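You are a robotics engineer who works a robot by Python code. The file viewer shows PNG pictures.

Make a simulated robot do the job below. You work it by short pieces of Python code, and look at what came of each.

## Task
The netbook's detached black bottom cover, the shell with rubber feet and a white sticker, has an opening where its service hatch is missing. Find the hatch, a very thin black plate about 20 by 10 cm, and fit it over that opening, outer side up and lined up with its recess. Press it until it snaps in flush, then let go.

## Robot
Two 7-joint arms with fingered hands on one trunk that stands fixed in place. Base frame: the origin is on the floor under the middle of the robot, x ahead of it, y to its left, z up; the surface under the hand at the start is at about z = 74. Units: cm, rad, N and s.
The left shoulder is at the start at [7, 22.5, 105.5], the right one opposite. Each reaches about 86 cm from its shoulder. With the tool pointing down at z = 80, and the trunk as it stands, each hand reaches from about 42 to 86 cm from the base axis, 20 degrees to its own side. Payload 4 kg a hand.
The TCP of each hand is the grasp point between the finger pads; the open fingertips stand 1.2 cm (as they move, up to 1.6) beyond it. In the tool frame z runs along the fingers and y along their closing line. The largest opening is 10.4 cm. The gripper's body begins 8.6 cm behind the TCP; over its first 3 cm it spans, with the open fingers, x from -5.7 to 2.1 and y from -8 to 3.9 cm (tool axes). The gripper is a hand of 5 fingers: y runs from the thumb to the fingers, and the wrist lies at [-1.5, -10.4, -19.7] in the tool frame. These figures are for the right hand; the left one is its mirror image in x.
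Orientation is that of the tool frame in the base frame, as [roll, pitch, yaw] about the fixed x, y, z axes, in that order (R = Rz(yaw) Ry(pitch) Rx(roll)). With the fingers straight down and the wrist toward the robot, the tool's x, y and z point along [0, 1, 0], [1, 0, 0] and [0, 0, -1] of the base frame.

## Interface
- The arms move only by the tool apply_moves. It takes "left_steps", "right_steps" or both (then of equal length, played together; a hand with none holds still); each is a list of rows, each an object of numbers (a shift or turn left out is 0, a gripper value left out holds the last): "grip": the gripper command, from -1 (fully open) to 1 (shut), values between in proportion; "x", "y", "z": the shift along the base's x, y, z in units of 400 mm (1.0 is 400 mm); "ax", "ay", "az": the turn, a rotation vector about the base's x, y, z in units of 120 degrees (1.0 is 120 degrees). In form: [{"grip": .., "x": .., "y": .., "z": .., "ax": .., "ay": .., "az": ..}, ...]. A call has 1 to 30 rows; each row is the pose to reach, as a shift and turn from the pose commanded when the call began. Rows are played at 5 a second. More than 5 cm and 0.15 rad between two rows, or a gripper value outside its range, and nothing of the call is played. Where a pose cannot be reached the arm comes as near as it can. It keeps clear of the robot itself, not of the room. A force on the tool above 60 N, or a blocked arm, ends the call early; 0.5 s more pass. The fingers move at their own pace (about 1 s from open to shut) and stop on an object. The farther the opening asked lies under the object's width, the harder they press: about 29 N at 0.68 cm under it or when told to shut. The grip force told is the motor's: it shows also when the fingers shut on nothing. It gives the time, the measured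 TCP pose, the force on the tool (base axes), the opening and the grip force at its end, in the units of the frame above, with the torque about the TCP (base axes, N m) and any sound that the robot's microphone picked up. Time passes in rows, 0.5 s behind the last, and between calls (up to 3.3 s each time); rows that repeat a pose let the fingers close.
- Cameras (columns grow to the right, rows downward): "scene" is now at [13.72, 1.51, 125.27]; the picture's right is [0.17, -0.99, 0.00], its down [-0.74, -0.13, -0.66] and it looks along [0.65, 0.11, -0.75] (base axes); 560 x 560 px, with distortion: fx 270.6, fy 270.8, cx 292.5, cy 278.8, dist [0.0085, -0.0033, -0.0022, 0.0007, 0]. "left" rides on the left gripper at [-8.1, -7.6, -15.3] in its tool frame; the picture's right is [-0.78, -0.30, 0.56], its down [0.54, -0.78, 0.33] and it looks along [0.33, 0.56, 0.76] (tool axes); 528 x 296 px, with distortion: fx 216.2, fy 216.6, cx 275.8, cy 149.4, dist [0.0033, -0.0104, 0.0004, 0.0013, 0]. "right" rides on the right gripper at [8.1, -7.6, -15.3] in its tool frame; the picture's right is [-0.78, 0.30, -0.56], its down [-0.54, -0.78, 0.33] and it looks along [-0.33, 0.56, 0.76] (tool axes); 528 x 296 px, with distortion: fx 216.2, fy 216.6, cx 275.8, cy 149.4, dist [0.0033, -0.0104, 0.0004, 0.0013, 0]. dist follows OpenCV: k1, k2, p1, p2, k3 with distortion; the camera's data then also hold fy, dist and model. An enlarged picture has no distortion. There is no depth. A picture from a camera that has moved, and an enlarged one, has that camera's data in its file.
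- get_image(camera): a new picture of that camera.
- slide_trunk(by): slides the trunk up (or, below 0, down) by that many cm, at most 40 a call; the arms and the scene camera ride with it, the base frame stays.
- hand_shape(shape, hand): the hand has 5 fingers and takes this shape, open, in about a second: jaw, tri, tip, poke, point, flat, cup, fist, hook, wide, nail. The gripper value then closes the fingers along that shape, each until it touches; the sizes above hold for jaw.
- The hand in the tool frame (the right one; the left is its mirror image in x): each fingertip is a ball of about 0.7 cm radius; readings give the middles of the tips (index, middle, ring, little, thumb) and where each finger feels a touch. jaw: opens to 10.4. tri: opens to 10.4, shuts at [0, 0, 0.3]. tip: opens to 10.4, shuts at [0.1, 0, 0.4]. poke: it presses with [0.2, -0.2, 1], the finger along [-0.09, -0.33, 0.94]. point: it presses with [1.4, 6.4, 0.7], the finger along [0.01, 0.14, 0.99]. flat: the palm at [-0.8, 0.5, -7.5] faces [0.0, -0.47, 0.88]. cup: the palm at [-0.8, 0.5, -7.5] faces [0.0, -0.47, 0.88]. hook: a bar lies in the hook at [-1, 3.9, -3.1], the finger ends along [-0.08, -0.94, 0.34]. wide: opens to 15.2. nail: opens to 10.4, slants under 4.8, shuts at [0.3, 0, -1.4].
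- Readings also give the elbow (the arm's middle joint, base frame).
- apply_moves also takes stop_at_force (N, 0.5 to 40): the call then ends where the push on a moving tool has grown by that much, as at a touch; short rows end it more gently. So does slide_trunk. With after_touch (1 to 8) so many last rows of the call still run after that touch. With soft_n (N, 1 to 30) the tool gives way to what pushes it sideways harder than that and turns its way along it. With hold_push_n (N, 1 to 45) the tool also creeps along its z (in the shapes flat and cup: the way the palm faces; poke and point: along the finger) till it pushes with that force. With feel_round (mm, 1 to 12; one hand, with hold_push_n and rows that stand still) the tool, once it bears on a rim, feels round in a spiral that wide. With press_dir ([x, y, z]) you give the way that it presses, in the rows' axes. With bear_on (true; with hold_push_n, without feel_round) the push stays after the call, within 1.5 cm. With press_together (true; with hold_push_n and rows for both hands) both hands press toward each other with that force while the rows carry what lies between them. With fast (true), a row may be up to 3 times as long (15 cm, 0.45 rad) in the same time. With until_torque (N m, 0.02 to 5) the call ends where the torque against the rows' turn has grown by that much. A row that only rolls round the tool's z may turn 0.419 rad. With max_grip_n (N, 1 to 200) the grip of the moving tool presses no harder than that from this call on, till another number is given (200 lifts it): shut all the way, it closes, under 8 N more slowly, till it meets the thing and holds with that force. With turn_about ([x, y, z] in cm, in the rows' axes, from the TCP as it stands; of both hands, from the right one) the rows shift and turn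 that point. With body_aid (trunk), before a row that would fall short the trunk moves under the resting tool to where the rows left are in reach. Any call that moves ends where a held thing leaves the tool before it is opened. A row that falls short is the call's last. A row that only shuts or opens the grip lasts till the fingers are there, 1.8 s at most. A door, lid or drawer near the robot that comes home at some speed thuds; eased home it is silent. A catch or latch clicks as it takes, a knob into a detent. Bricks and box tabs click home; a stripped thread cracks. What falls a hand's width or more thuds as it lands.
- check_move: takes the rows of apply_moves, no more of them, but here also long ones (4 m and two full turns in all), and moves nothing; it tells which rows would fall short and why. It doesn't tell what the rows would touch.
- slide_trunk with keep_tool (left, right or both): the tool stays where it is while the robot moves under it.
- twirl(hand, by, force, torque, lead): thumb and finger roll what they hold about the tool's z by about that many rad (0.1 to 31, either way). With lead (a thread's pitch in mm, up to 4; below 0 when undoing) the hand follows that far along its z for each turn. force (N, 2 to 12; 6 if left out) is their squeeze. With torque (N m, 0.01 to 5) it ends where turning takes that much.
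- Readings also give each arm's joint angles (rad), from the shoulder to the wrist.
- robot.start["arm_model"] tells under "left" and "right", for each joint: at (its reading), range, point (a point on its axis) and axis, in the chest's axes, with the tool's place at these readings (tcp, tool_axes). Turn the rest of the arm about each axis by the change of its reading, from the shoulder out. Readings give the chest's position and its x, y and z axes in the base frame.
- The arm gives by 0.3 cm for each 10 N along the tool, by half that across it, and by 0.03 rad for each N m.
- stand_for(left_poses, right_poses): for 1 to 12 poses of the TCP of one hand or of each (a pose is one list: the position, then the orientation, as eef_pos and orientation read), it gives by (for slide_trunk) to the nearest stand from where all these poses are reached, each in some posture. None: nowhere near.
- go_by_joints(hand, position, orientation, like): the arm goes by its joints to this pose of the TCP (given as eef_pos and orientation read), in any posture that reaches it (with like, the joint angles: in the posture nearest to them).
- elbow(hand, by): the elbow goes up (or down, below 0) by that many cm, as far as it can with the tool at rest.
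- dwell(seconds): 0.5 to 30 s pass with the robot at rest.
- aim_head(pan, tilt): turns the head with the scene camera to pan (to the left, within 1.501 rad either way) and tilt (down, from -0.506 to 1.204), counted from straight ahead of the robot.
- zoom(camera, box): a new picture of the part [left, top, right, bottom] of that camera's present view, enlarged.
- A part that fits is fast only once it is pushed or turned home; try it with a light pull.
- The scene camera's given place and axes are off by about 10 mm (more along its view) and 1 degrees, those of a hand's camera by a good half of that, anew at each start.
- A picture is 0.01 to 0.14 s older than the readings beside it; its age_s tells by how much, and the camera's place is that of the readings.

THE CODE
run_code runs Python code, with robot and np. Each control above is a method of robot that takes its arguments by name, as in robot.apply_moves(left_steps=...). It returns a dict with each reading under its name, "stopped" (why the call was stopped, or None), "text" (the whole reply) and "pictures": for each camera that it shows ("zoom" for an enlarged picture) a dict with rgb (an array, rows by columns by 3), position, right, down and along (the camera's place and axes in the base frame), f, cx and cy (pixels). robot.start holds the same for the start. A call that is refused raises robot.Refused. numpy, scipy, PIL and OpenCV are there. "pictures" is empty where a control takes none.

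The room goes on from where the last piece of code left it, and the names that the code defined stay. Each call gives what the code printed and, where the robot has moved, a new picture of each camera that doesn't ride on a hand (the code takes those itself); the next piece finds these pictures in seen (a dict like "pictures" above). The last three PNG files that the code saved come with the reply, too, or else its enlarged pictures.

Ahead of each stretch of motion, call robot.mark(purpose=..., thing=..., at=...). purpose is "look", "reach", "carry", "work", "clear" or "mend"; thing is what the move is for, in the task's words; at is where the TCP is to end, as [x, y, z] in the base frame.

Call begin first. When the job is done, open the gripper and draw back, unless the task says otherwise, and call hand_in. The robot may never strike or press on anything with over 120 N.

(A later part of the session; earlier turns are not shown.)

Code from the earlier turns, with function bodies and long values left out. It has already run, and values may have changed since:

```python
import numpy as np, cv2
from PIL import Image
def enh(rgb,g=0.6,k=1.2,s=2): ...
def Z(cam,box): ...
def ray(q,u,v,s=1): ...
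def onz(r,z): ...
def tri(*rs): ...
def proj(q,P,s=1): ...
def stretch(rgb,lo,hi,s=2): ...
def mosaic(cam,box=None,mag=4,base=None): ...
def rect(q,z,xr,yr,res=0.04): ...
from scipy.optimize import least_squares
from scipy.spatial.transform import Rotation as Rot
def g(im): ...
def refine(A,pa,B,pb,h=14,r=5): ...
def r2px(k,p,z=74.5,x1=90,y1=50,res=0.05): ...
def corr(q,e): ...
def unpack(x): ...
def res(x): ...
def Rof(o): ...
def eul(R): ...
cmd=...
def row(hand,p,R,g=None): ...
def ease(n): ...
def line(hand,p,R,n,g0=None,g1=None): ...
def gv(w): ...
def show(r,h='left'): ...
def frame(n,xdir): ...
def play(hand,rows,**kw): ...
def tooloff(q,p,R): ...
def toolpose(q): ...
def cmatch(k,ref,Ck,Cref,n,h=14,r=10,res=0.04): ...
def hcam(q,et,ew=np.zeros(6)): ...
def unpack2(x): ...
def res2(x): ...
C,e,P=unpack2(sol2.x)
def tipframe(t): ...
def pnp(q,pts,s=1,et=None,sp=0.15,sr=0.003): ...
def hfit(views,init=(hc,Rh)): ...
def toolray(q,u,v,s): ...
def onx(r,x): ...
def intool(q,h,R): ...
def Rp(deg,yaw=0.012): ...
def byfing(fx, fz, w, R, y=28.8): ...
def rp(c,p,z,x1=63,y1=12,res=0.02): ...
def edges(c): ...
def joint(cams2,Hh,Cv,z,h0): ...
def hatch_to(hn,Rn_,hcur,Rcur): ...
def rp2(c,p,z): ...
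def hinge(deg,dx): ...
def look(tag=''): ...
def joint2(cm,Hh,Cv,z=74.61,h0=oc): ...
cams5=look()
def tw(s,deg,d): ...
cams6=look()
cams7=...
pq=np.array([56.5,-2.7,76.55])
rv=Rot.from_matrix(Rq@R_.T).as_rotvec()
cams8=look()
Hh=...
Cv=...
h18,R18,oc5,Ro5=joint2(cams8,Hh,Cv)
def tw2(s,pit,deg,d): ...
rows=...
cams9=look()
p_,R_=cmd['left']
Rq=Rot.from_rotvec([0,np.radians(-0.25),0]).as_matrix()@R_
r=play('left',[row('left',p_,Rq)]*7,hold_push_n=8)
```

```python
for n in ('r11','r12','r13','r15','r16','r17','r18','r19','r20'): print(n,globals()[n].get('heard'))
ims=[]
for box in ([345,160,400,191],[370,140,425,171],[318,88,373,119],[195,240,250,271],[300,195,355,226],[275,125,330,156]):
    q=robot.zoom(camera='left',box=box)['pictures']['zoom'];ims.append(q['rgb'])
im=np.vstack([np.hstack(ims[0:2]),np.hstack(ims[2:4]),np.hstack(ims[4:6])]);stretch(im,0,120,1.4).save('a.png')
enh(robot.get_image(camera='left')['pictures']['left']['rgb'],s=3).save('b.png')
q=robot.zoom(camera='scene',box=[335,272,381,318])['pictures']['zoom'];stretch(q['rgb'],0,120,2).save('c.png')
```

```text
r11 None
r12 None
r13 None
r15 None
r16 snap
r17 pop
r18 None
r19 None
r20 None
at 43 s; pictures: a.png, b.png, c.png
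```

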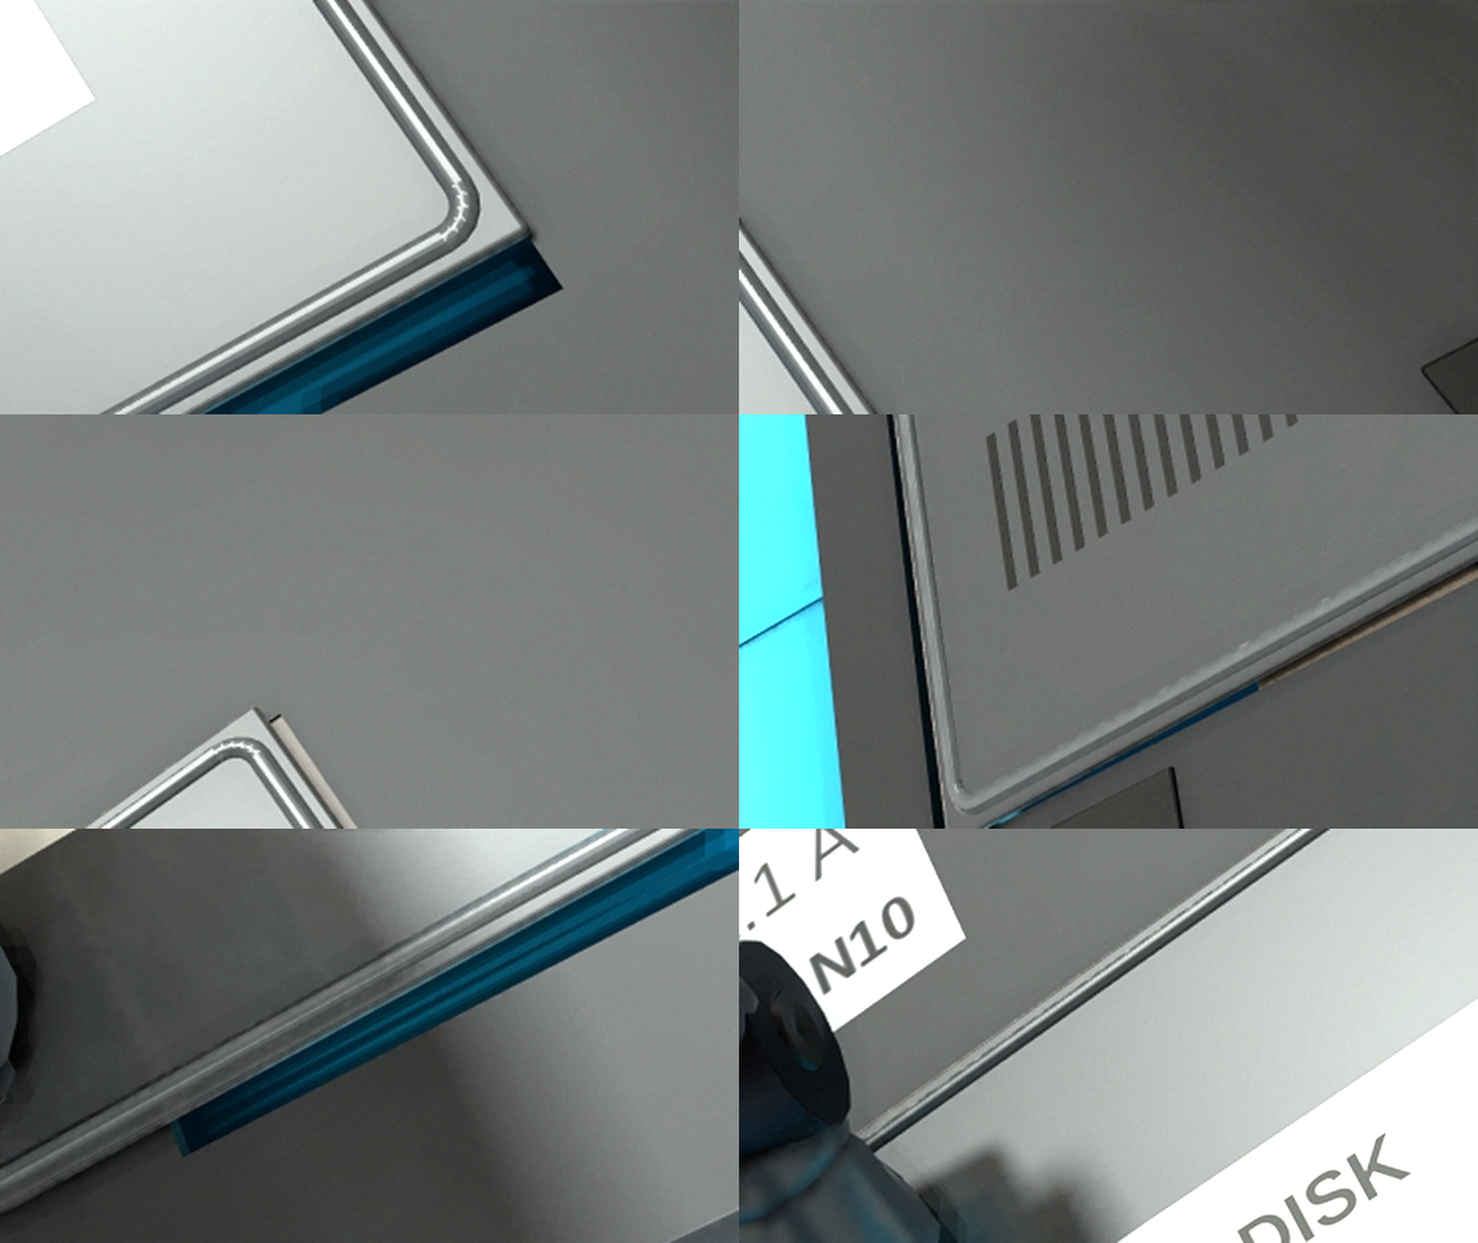

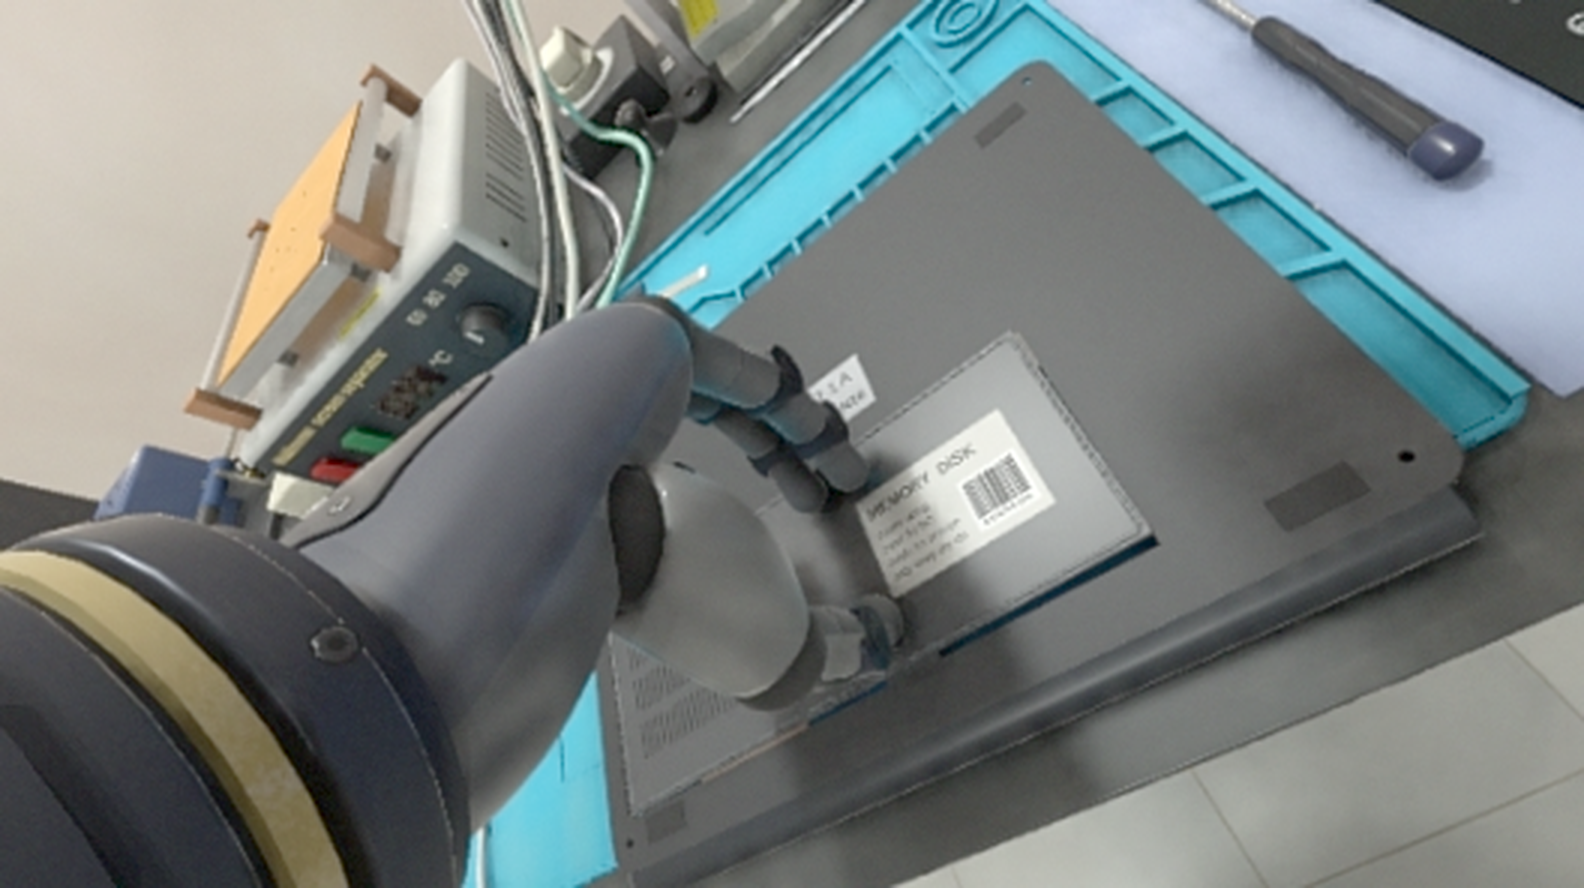

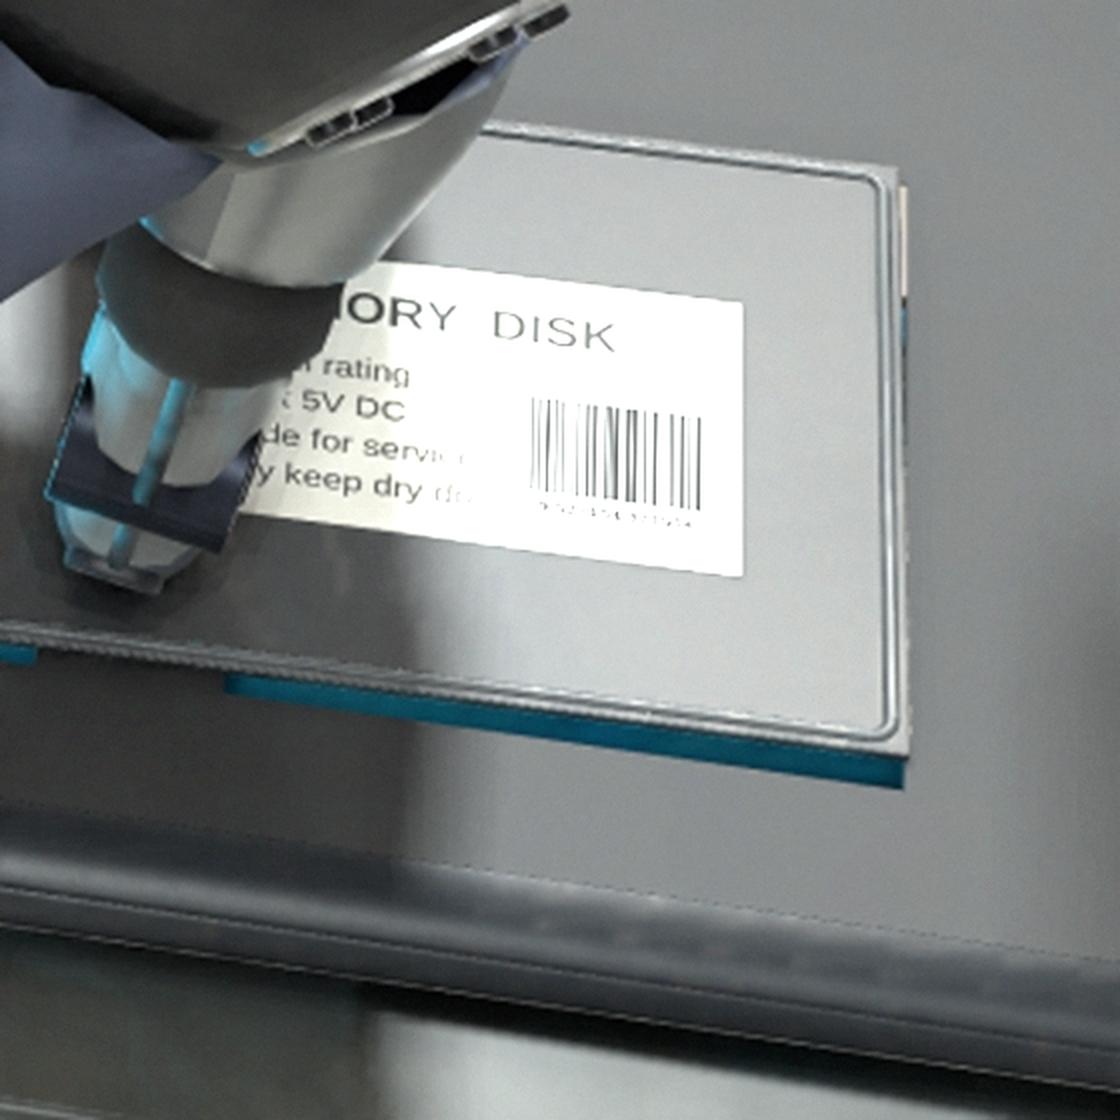

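```python
p_,R_=cmd['left']
robot.mark(purpose='work',thing='service hatch',at=[float(v) for v in p_-[0,0,0.2]])
r=play('left',[row('left',p_,R_)]*7,hold_push_n=18);show(r);r21=r;print(r.get('heard'))
cams11=look()
```

```text
t 44.7 stopped None
  left_eef_pos [56.21, -2.78, 76.26]
  left_orientation [3.13, 0.005, 1.544]
  left_ft_force [-0.7, 0.8, 18.6]
  left_mean force [0.17, 1.07, 16.54]
  left_moment [-0.05, 0.19, 0.0]
  left_finger_gap 3.74
  left_finger_force 0.0
  left_shape tri
  left_fingertips [[-0.84, 2.37, 0.42], [0.85, 2.53, 0.35], [2.51, -0.68, -5.45], [3.61, -0.83, -6.21], [0.07, -2.62, 0.31]]
  left_touch [[-1.28, 2.59, 1.19], [1.01, 2.42, 1.16], None, None, [-0.31, -3.04, 1.2]]
  left_joint angles [0.819, 0.099, -0.942, 1.649, 0.202, -1.649, 0.935]
  left_elbow [31.76, 24.3, 83.63]
  left joints allow a turn about the tool's z of [2.618, -0.698]
  chest position [-0.1, -0.01, 105.55]
None
at 45 s; pictures: scene, a.png, b.png, c.png
```

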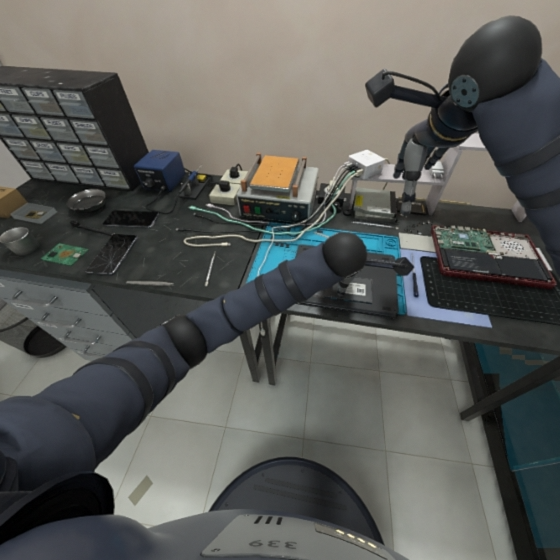

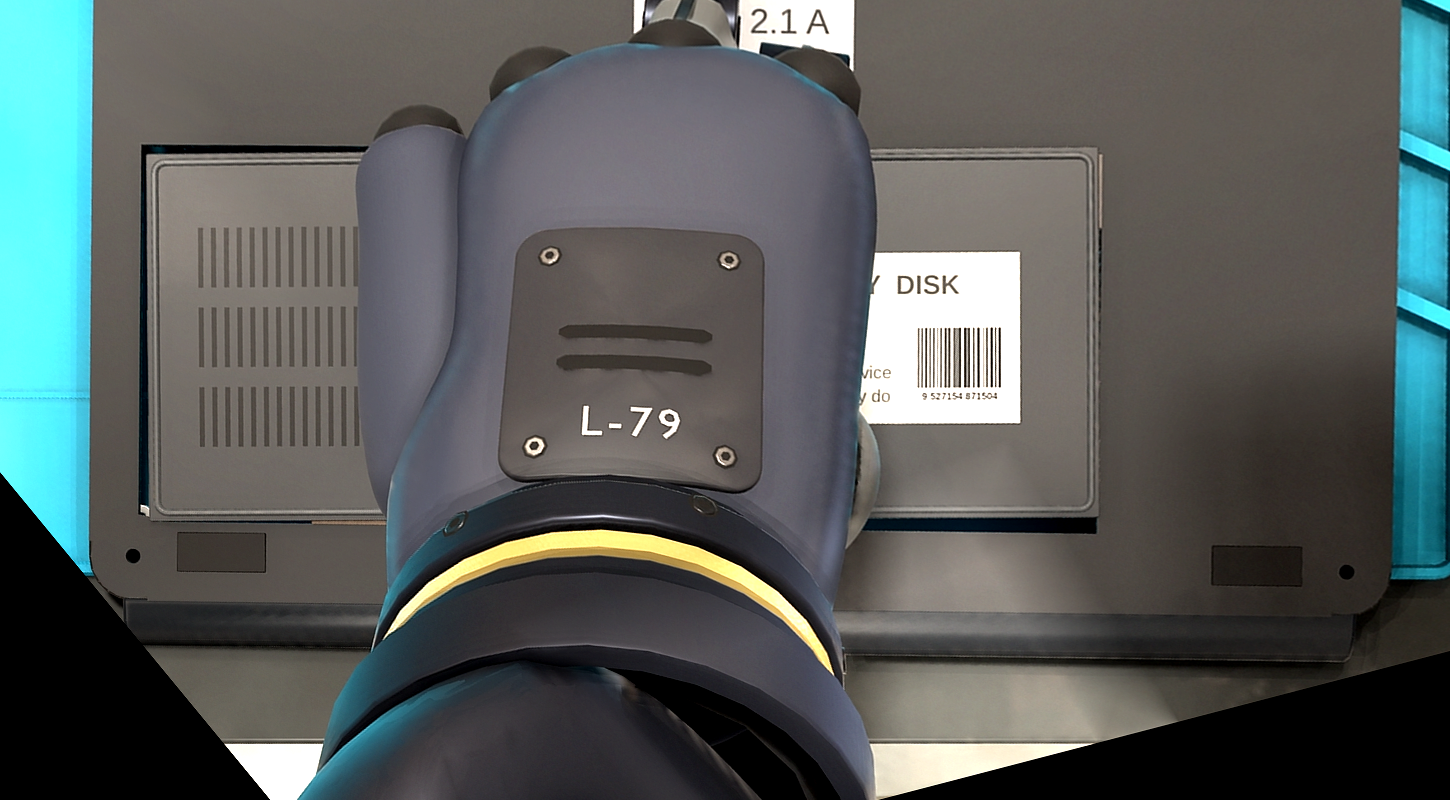

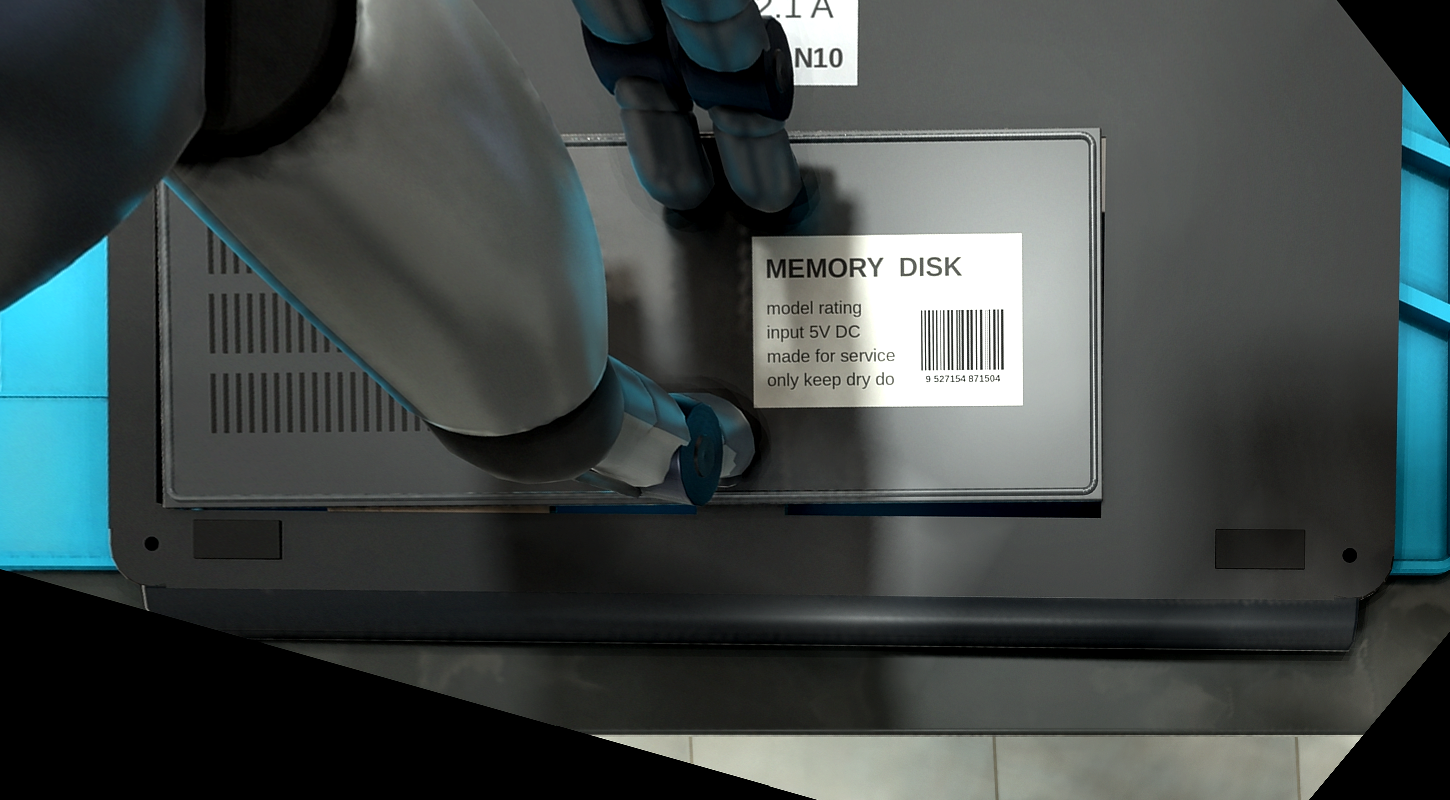

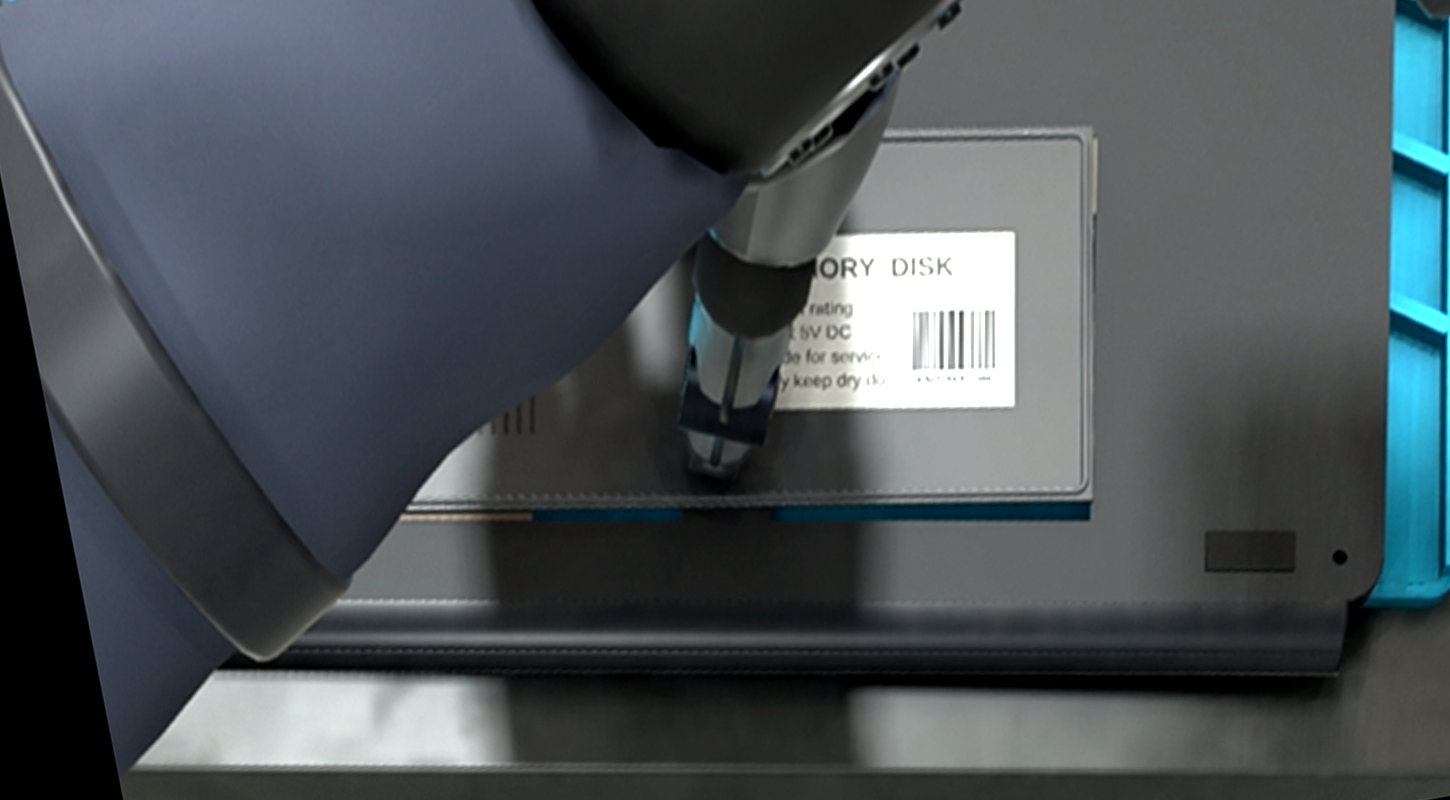

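```python
ims=[]
for cm in (cams5,cams6,cams7,cams11):
    a=rect(cm['L'],74.61,(52.2,53.9),(-5.5,1.5),0.005)[0];ims.append(np.array(stretch(a,0,70,1)))
Image.fromarray(np.vstack(ims)).save('a.png')
ims=[]
for cm in (cams5,cams6,cams11):
    a=rect(cm['S'],74.61,(52.2,53.9),(-5.5,1.5),0.005)[0];ims.append(np.array(stretch(a,0,70,1)))
Image.fromarray(np.vstack(ims)).save('b.png')
ims=[np.array(stretch(rect(c,74.61,(51.6,53.6),(8.2,10.2),0.005)[0],0,160,1)) for c in (C['R'],C['S'],C['L'],C['L1'])]
ims2=[np.array(stretch(rect(c,74.61,(52.1,54.1),(8.2,10.2),0.005)[0],0,160,1)) for c in (cams6['R'],cams7['R'],cams9['R'],cams11['L'])]
Image.fromarray(np.vstack([np.hstack(ims),np.hstack(ims2)])).save('c.png')
```

```text
at 45 s; pictures: a.png, b.png, c.png
```

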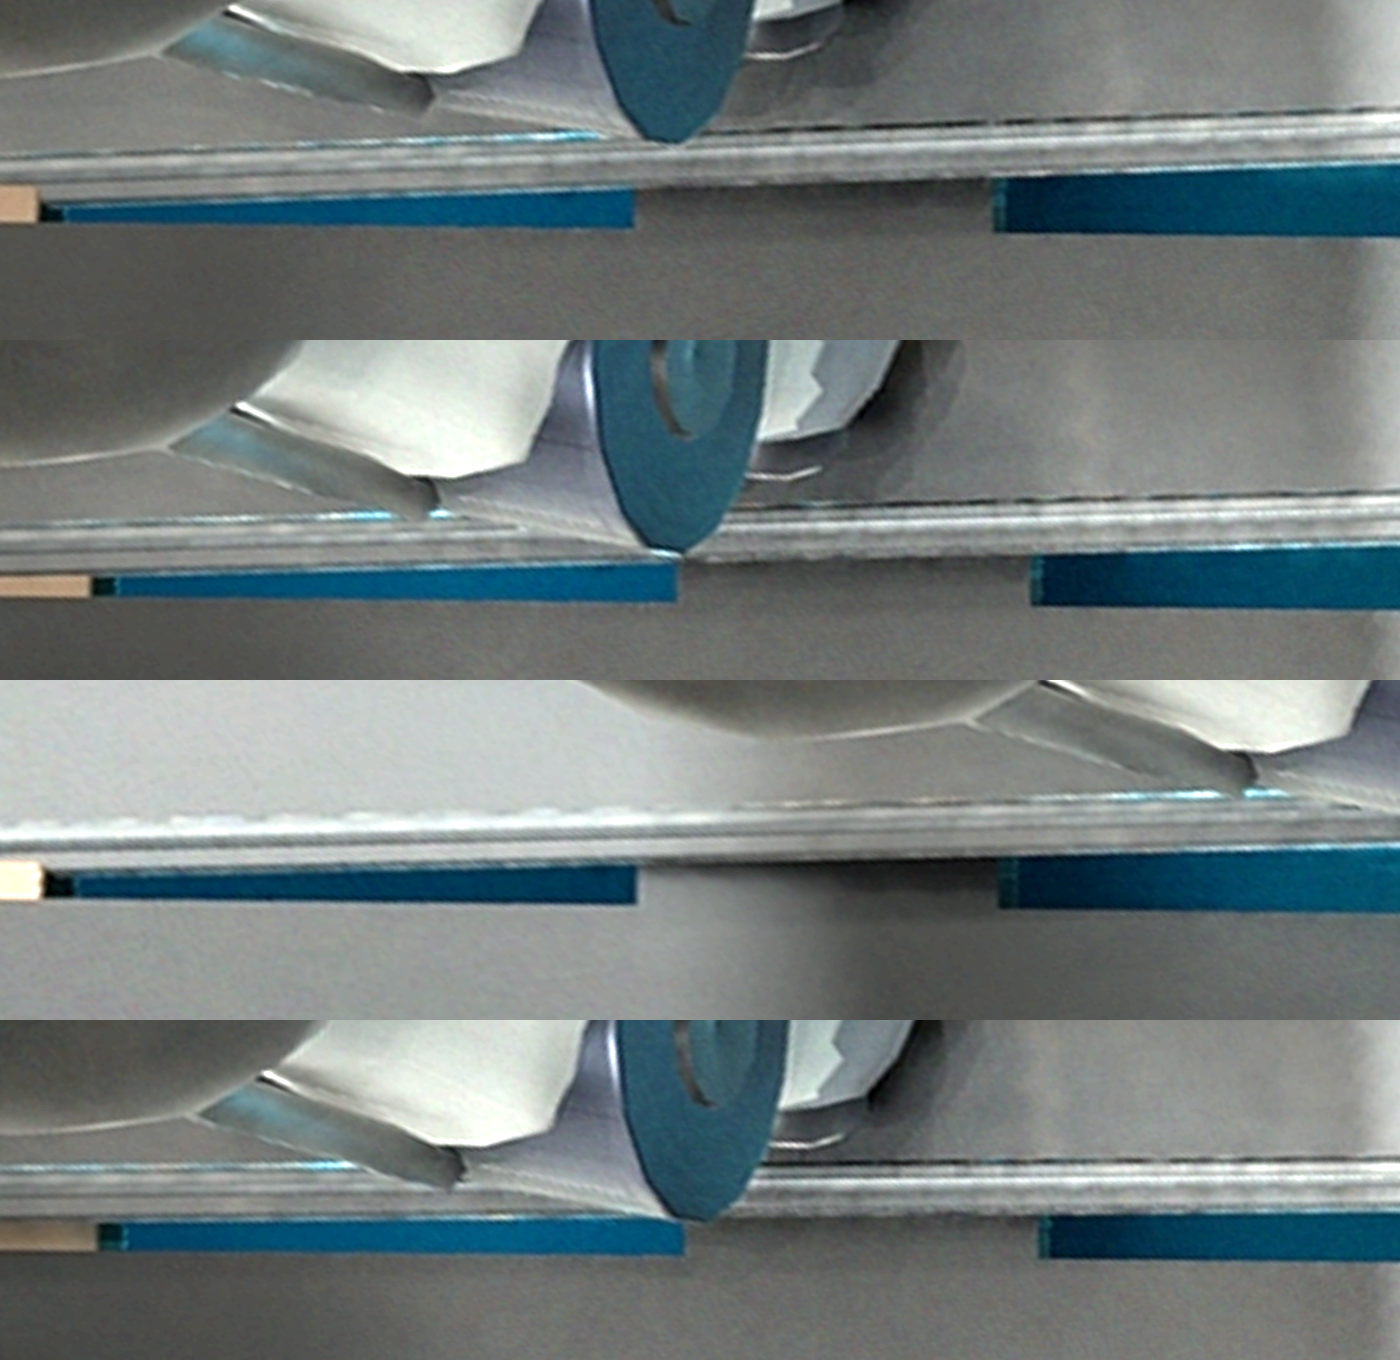

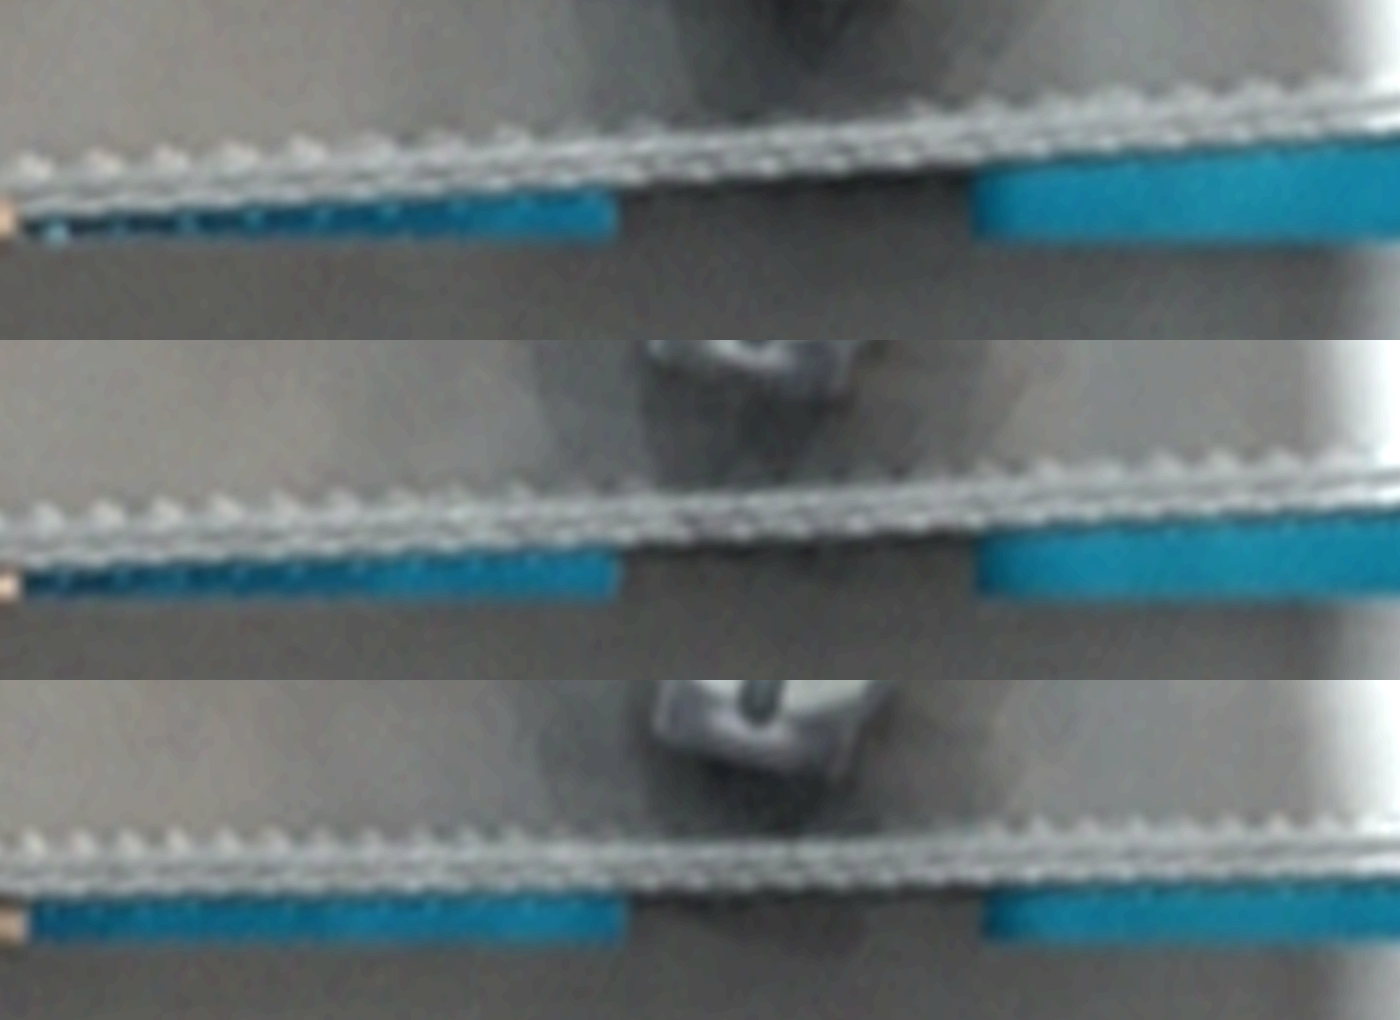

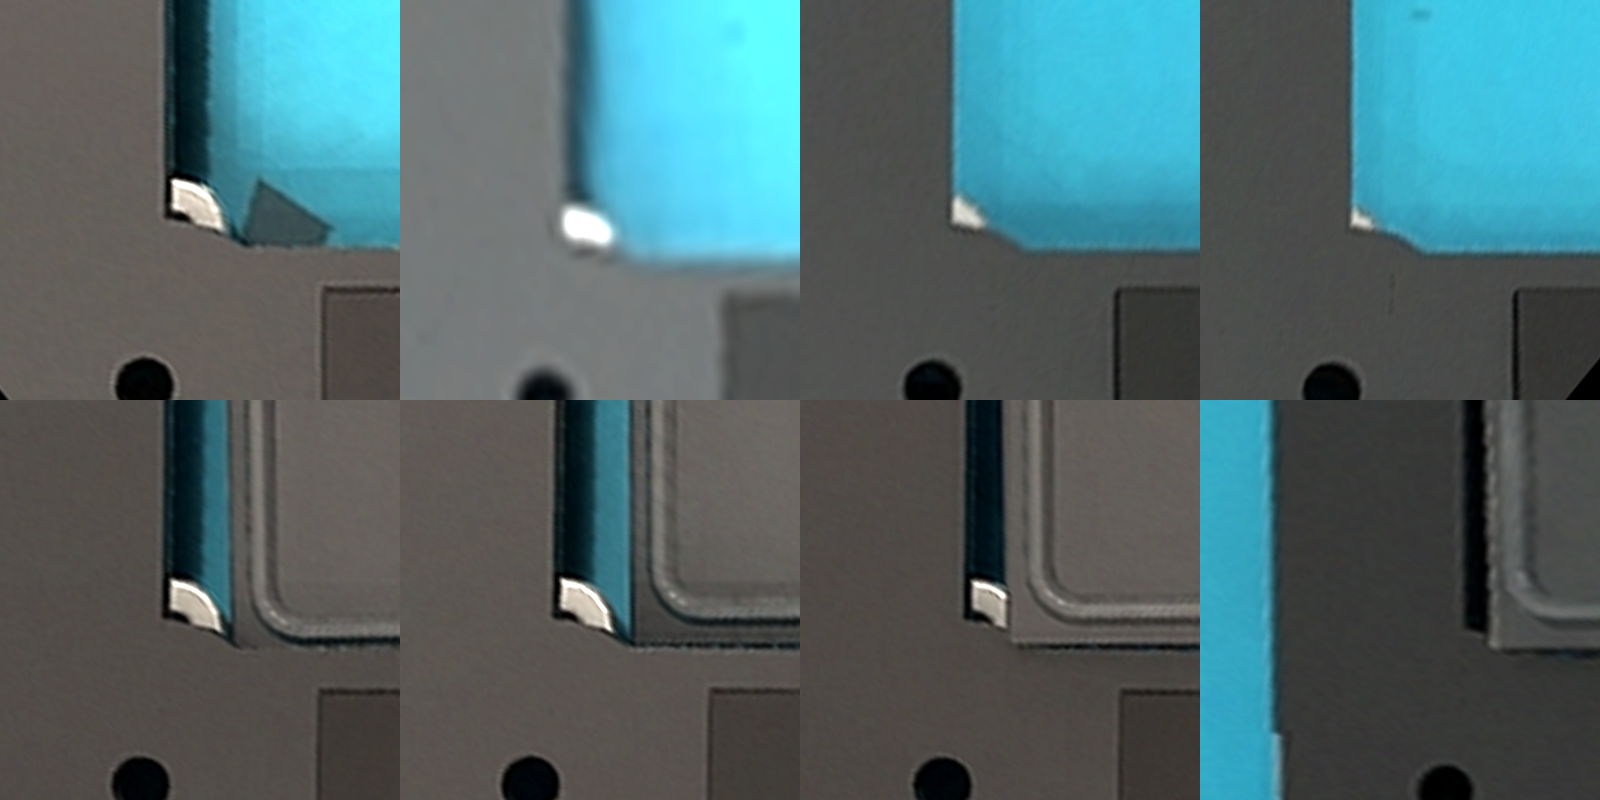

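```python
def RI(c): return g(rect(c,74.61,(47,72),(-17,12),0.02)[0])
def w2p(X): return np.array([(12-X[1])/0.02,(72-X[0])/0.02])
def p2w(p): return np.array([72-p[1]*0.02,12-p[0]*0.02,74.61])
ref={k:RI(cams11[k]) for k in 'RLS'}
cf=[np.array(v,float) for v in ([-12.3-0.7,-4.4,0],[9.75,-4.5,0],[-14.65,-4.5,0],[-4.3,5.1,0],[-13.2,12.3,0],[-14.6,12.45,0],[9.7,12.45,0],[7.8,11.6,0],[7.7,-4.4,0])]
hf=[np.array(v,float) for v in ([-7.6,1.3,0],[-7.6,-1.5,0],[-5.6,1.0,0],[-5.0,-1.2,0],[-3.1,1.1,0],[-3.1,-1.4,0],[8.3,-2.1,0],[8.3,2.1,0],[8.3,0.65,0],[8.3,-0.65,0],[9.2,-3.35,0],[9.2,3.35,0],[-9.25,3.4,0],[-9.25,-3.4,0])]
def delta(cm):
    A=[];b=[];out=[]
    for k in 'RLS':
        im=RI(cm[k]);src=[];dst=[]
        for f_ in cf:
            p=w2p(oc5+Ro5@f_);q_,c_=refine(ref[k],p,im,p,h=45,r=28)
            if c_>0.9: src.append(p);dst.append(q_)
        if len(src)<3: print(k,'few',len(src));continue
        src=np.array(src,np.float32);dst=np.array(dst,np.float32)
        M=cv2.findHomography(dst,src,0)[0] if (k=='L' and len(src)>=6) else np.vstack([np.linalg.lstsq(np.c_[dst,np.ones(len(dst))],src,rcond=None)[0].T,[0,0,1]])
        imw=cv2.warpPerspective(im,M,im.shape[::-1],flags=cv2.INTER_CUBIC)
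        for f_ in hf:
            X=h18+R18@f_;p=w2p(X);q_,c_=refine(ref[k],p,imw,p,h=22,r=34 if f_[0]>0 or k!='R' else 16)
            if c_>0.9 and ref[k][int(p[1])-22:int(p[1])+22,int(p[0])-22:int(p[0])+22].std()>3:
                d=p2w(q_)-p2w(p);v=X-cm[k]['position'];par=v[:2]/-v[2];r_=X-h18
                J=np.c_[np.eye(3),np.array([[0,r_[2],-r_[1]],[-r_[2],0,r_[0]],[r_[1],-r_[0],0]])]
                for a in (0,1): A.append(J[a]+par[a]*J[2]);b.append(d[a])
                out.append(k)
    A=np.array(A);b=np.array(b);o=least_squares(lambda w:(A@w-b)/0.008,np.zeros(6),loss='cauchy')
    print(''.join(out),'inl',int((abs(o.fun)<2).sum()),'/',len(b),'dxyz',o.x[:3],'rot deg',np.degrees(o.x[3:]),'dz at bridge edge',round(o.x[2]-1.4*o.x[3],3))
for nm in ('cams5','cams6','cams8','cams9','cams10'): print(nm);delta(globals()[nm])
```

```text
cams5
L few 1
RRRRRRRRRRRSSSSSSSS inl 22 / 38 dxyz [-0.024  0.011 -0.054] rot deg [-2.891 -0.372  0.888] dz at bridge edge 0.017
cams6
RRRRRRRRRRRRLLLLLLLLLLLLSSSSSSSSS inl 24 / 66 dxyz [-0.031 -0.011 -0.011] rot deg [-1.029  0.193  0.681] dz at bridge edge 0.014
cams8
RRRRRRRRRRRRRRLLLLLLLLLLLLLSSSSSSSSSS inl 37 / 74 dxyz [-0.004 -0.001  0.004] rot deg [0.168 0.135 0.115] dz at bridge edge 0.0
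cams9
RRRRRRRRRRRRRRLLLLLLLLLLLLLSSSSSSSSSS inl 39 / 74 dxyz [ 0.009  0.018 -0.005] rot deg [-0.408  0.669 -0.045] dz at bridge edge 0.005
cams10
RRRRRRRRRRRRRRLLLLLLLLLLLLLSSSSSSSSS inl 45 / 72 dxyz [-0.004  0.007 -0.01 ] rot deg [-0.009 -0.055  0.011] dz at bridge edge -0.01
at 45 s; pictures: none, as the robot has not moved
```

```python
p_,R_=cmd['left']
Rq=Rot.from_rotvec([np.radians(-1.5),0,0]).as_matrix()@frame([-0.003,0,1],[0.011,1,0])
pq=np.array([56.45,-1.35,76.6]);rv=Rot.from_matrix(Rq@R_.T).as_rotvec()
rows=[row('left',np.array([p_[0]+(pq[0]-p_[0])*s,p_[1]+(pq[1]-p_[1])*s,z]),Rot.from_rotvec(rv*s).as_matrix()@R_) for s,z in ((0,76.3),(0,76.6),(0,76.85),(0.3,76.95),(0.75,76.85),(1,76.68))]
robot.mark(purpose='mend',thing='service hatch',at=[float(v) for v in pq])
r=play('left',rows);show(r);r22=r;print(r.get('heard'))
cams12=look()
```

```text
t 46.3 stopped None
  left_eef_pos [56.67, -1.45, 76.33]
  left_orientation [3.131, 0.024, 1.56]
  left_ft_force [-0.3, -3.4, 8.7]
  left_moment [-0.09, -0.13, -0.04]
  left_finger_gap 3.77
  left_finger_force 0.1
  left_shape tri
  left_fingertips [[-0.84, 2.37, 0.42], [0.8, 2.38, 0.39], [2.51, -0.68, -5.45], [3.61, -0.83, -6.21], [0.02, -2.59, 0.33]]
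  left_touch [[-1.0, 2.69, 1.2], [1.31, 2.38, 1.19], None, None, [-0.34, -2.97, 1.27]]
  left_joint angles [0.805, 0.131, -0.918, 1.677, 0.213, -1.642, 0.935]
  left_elbow [31.6, 25.1, 83.47]
  left joints allow a turn about the tool's z of [2.618, -0.698]
  chest position [-0.12, -0.03, 105.56]
None
at 46 s; pictures: scene, a.png, b.png, c.png
```

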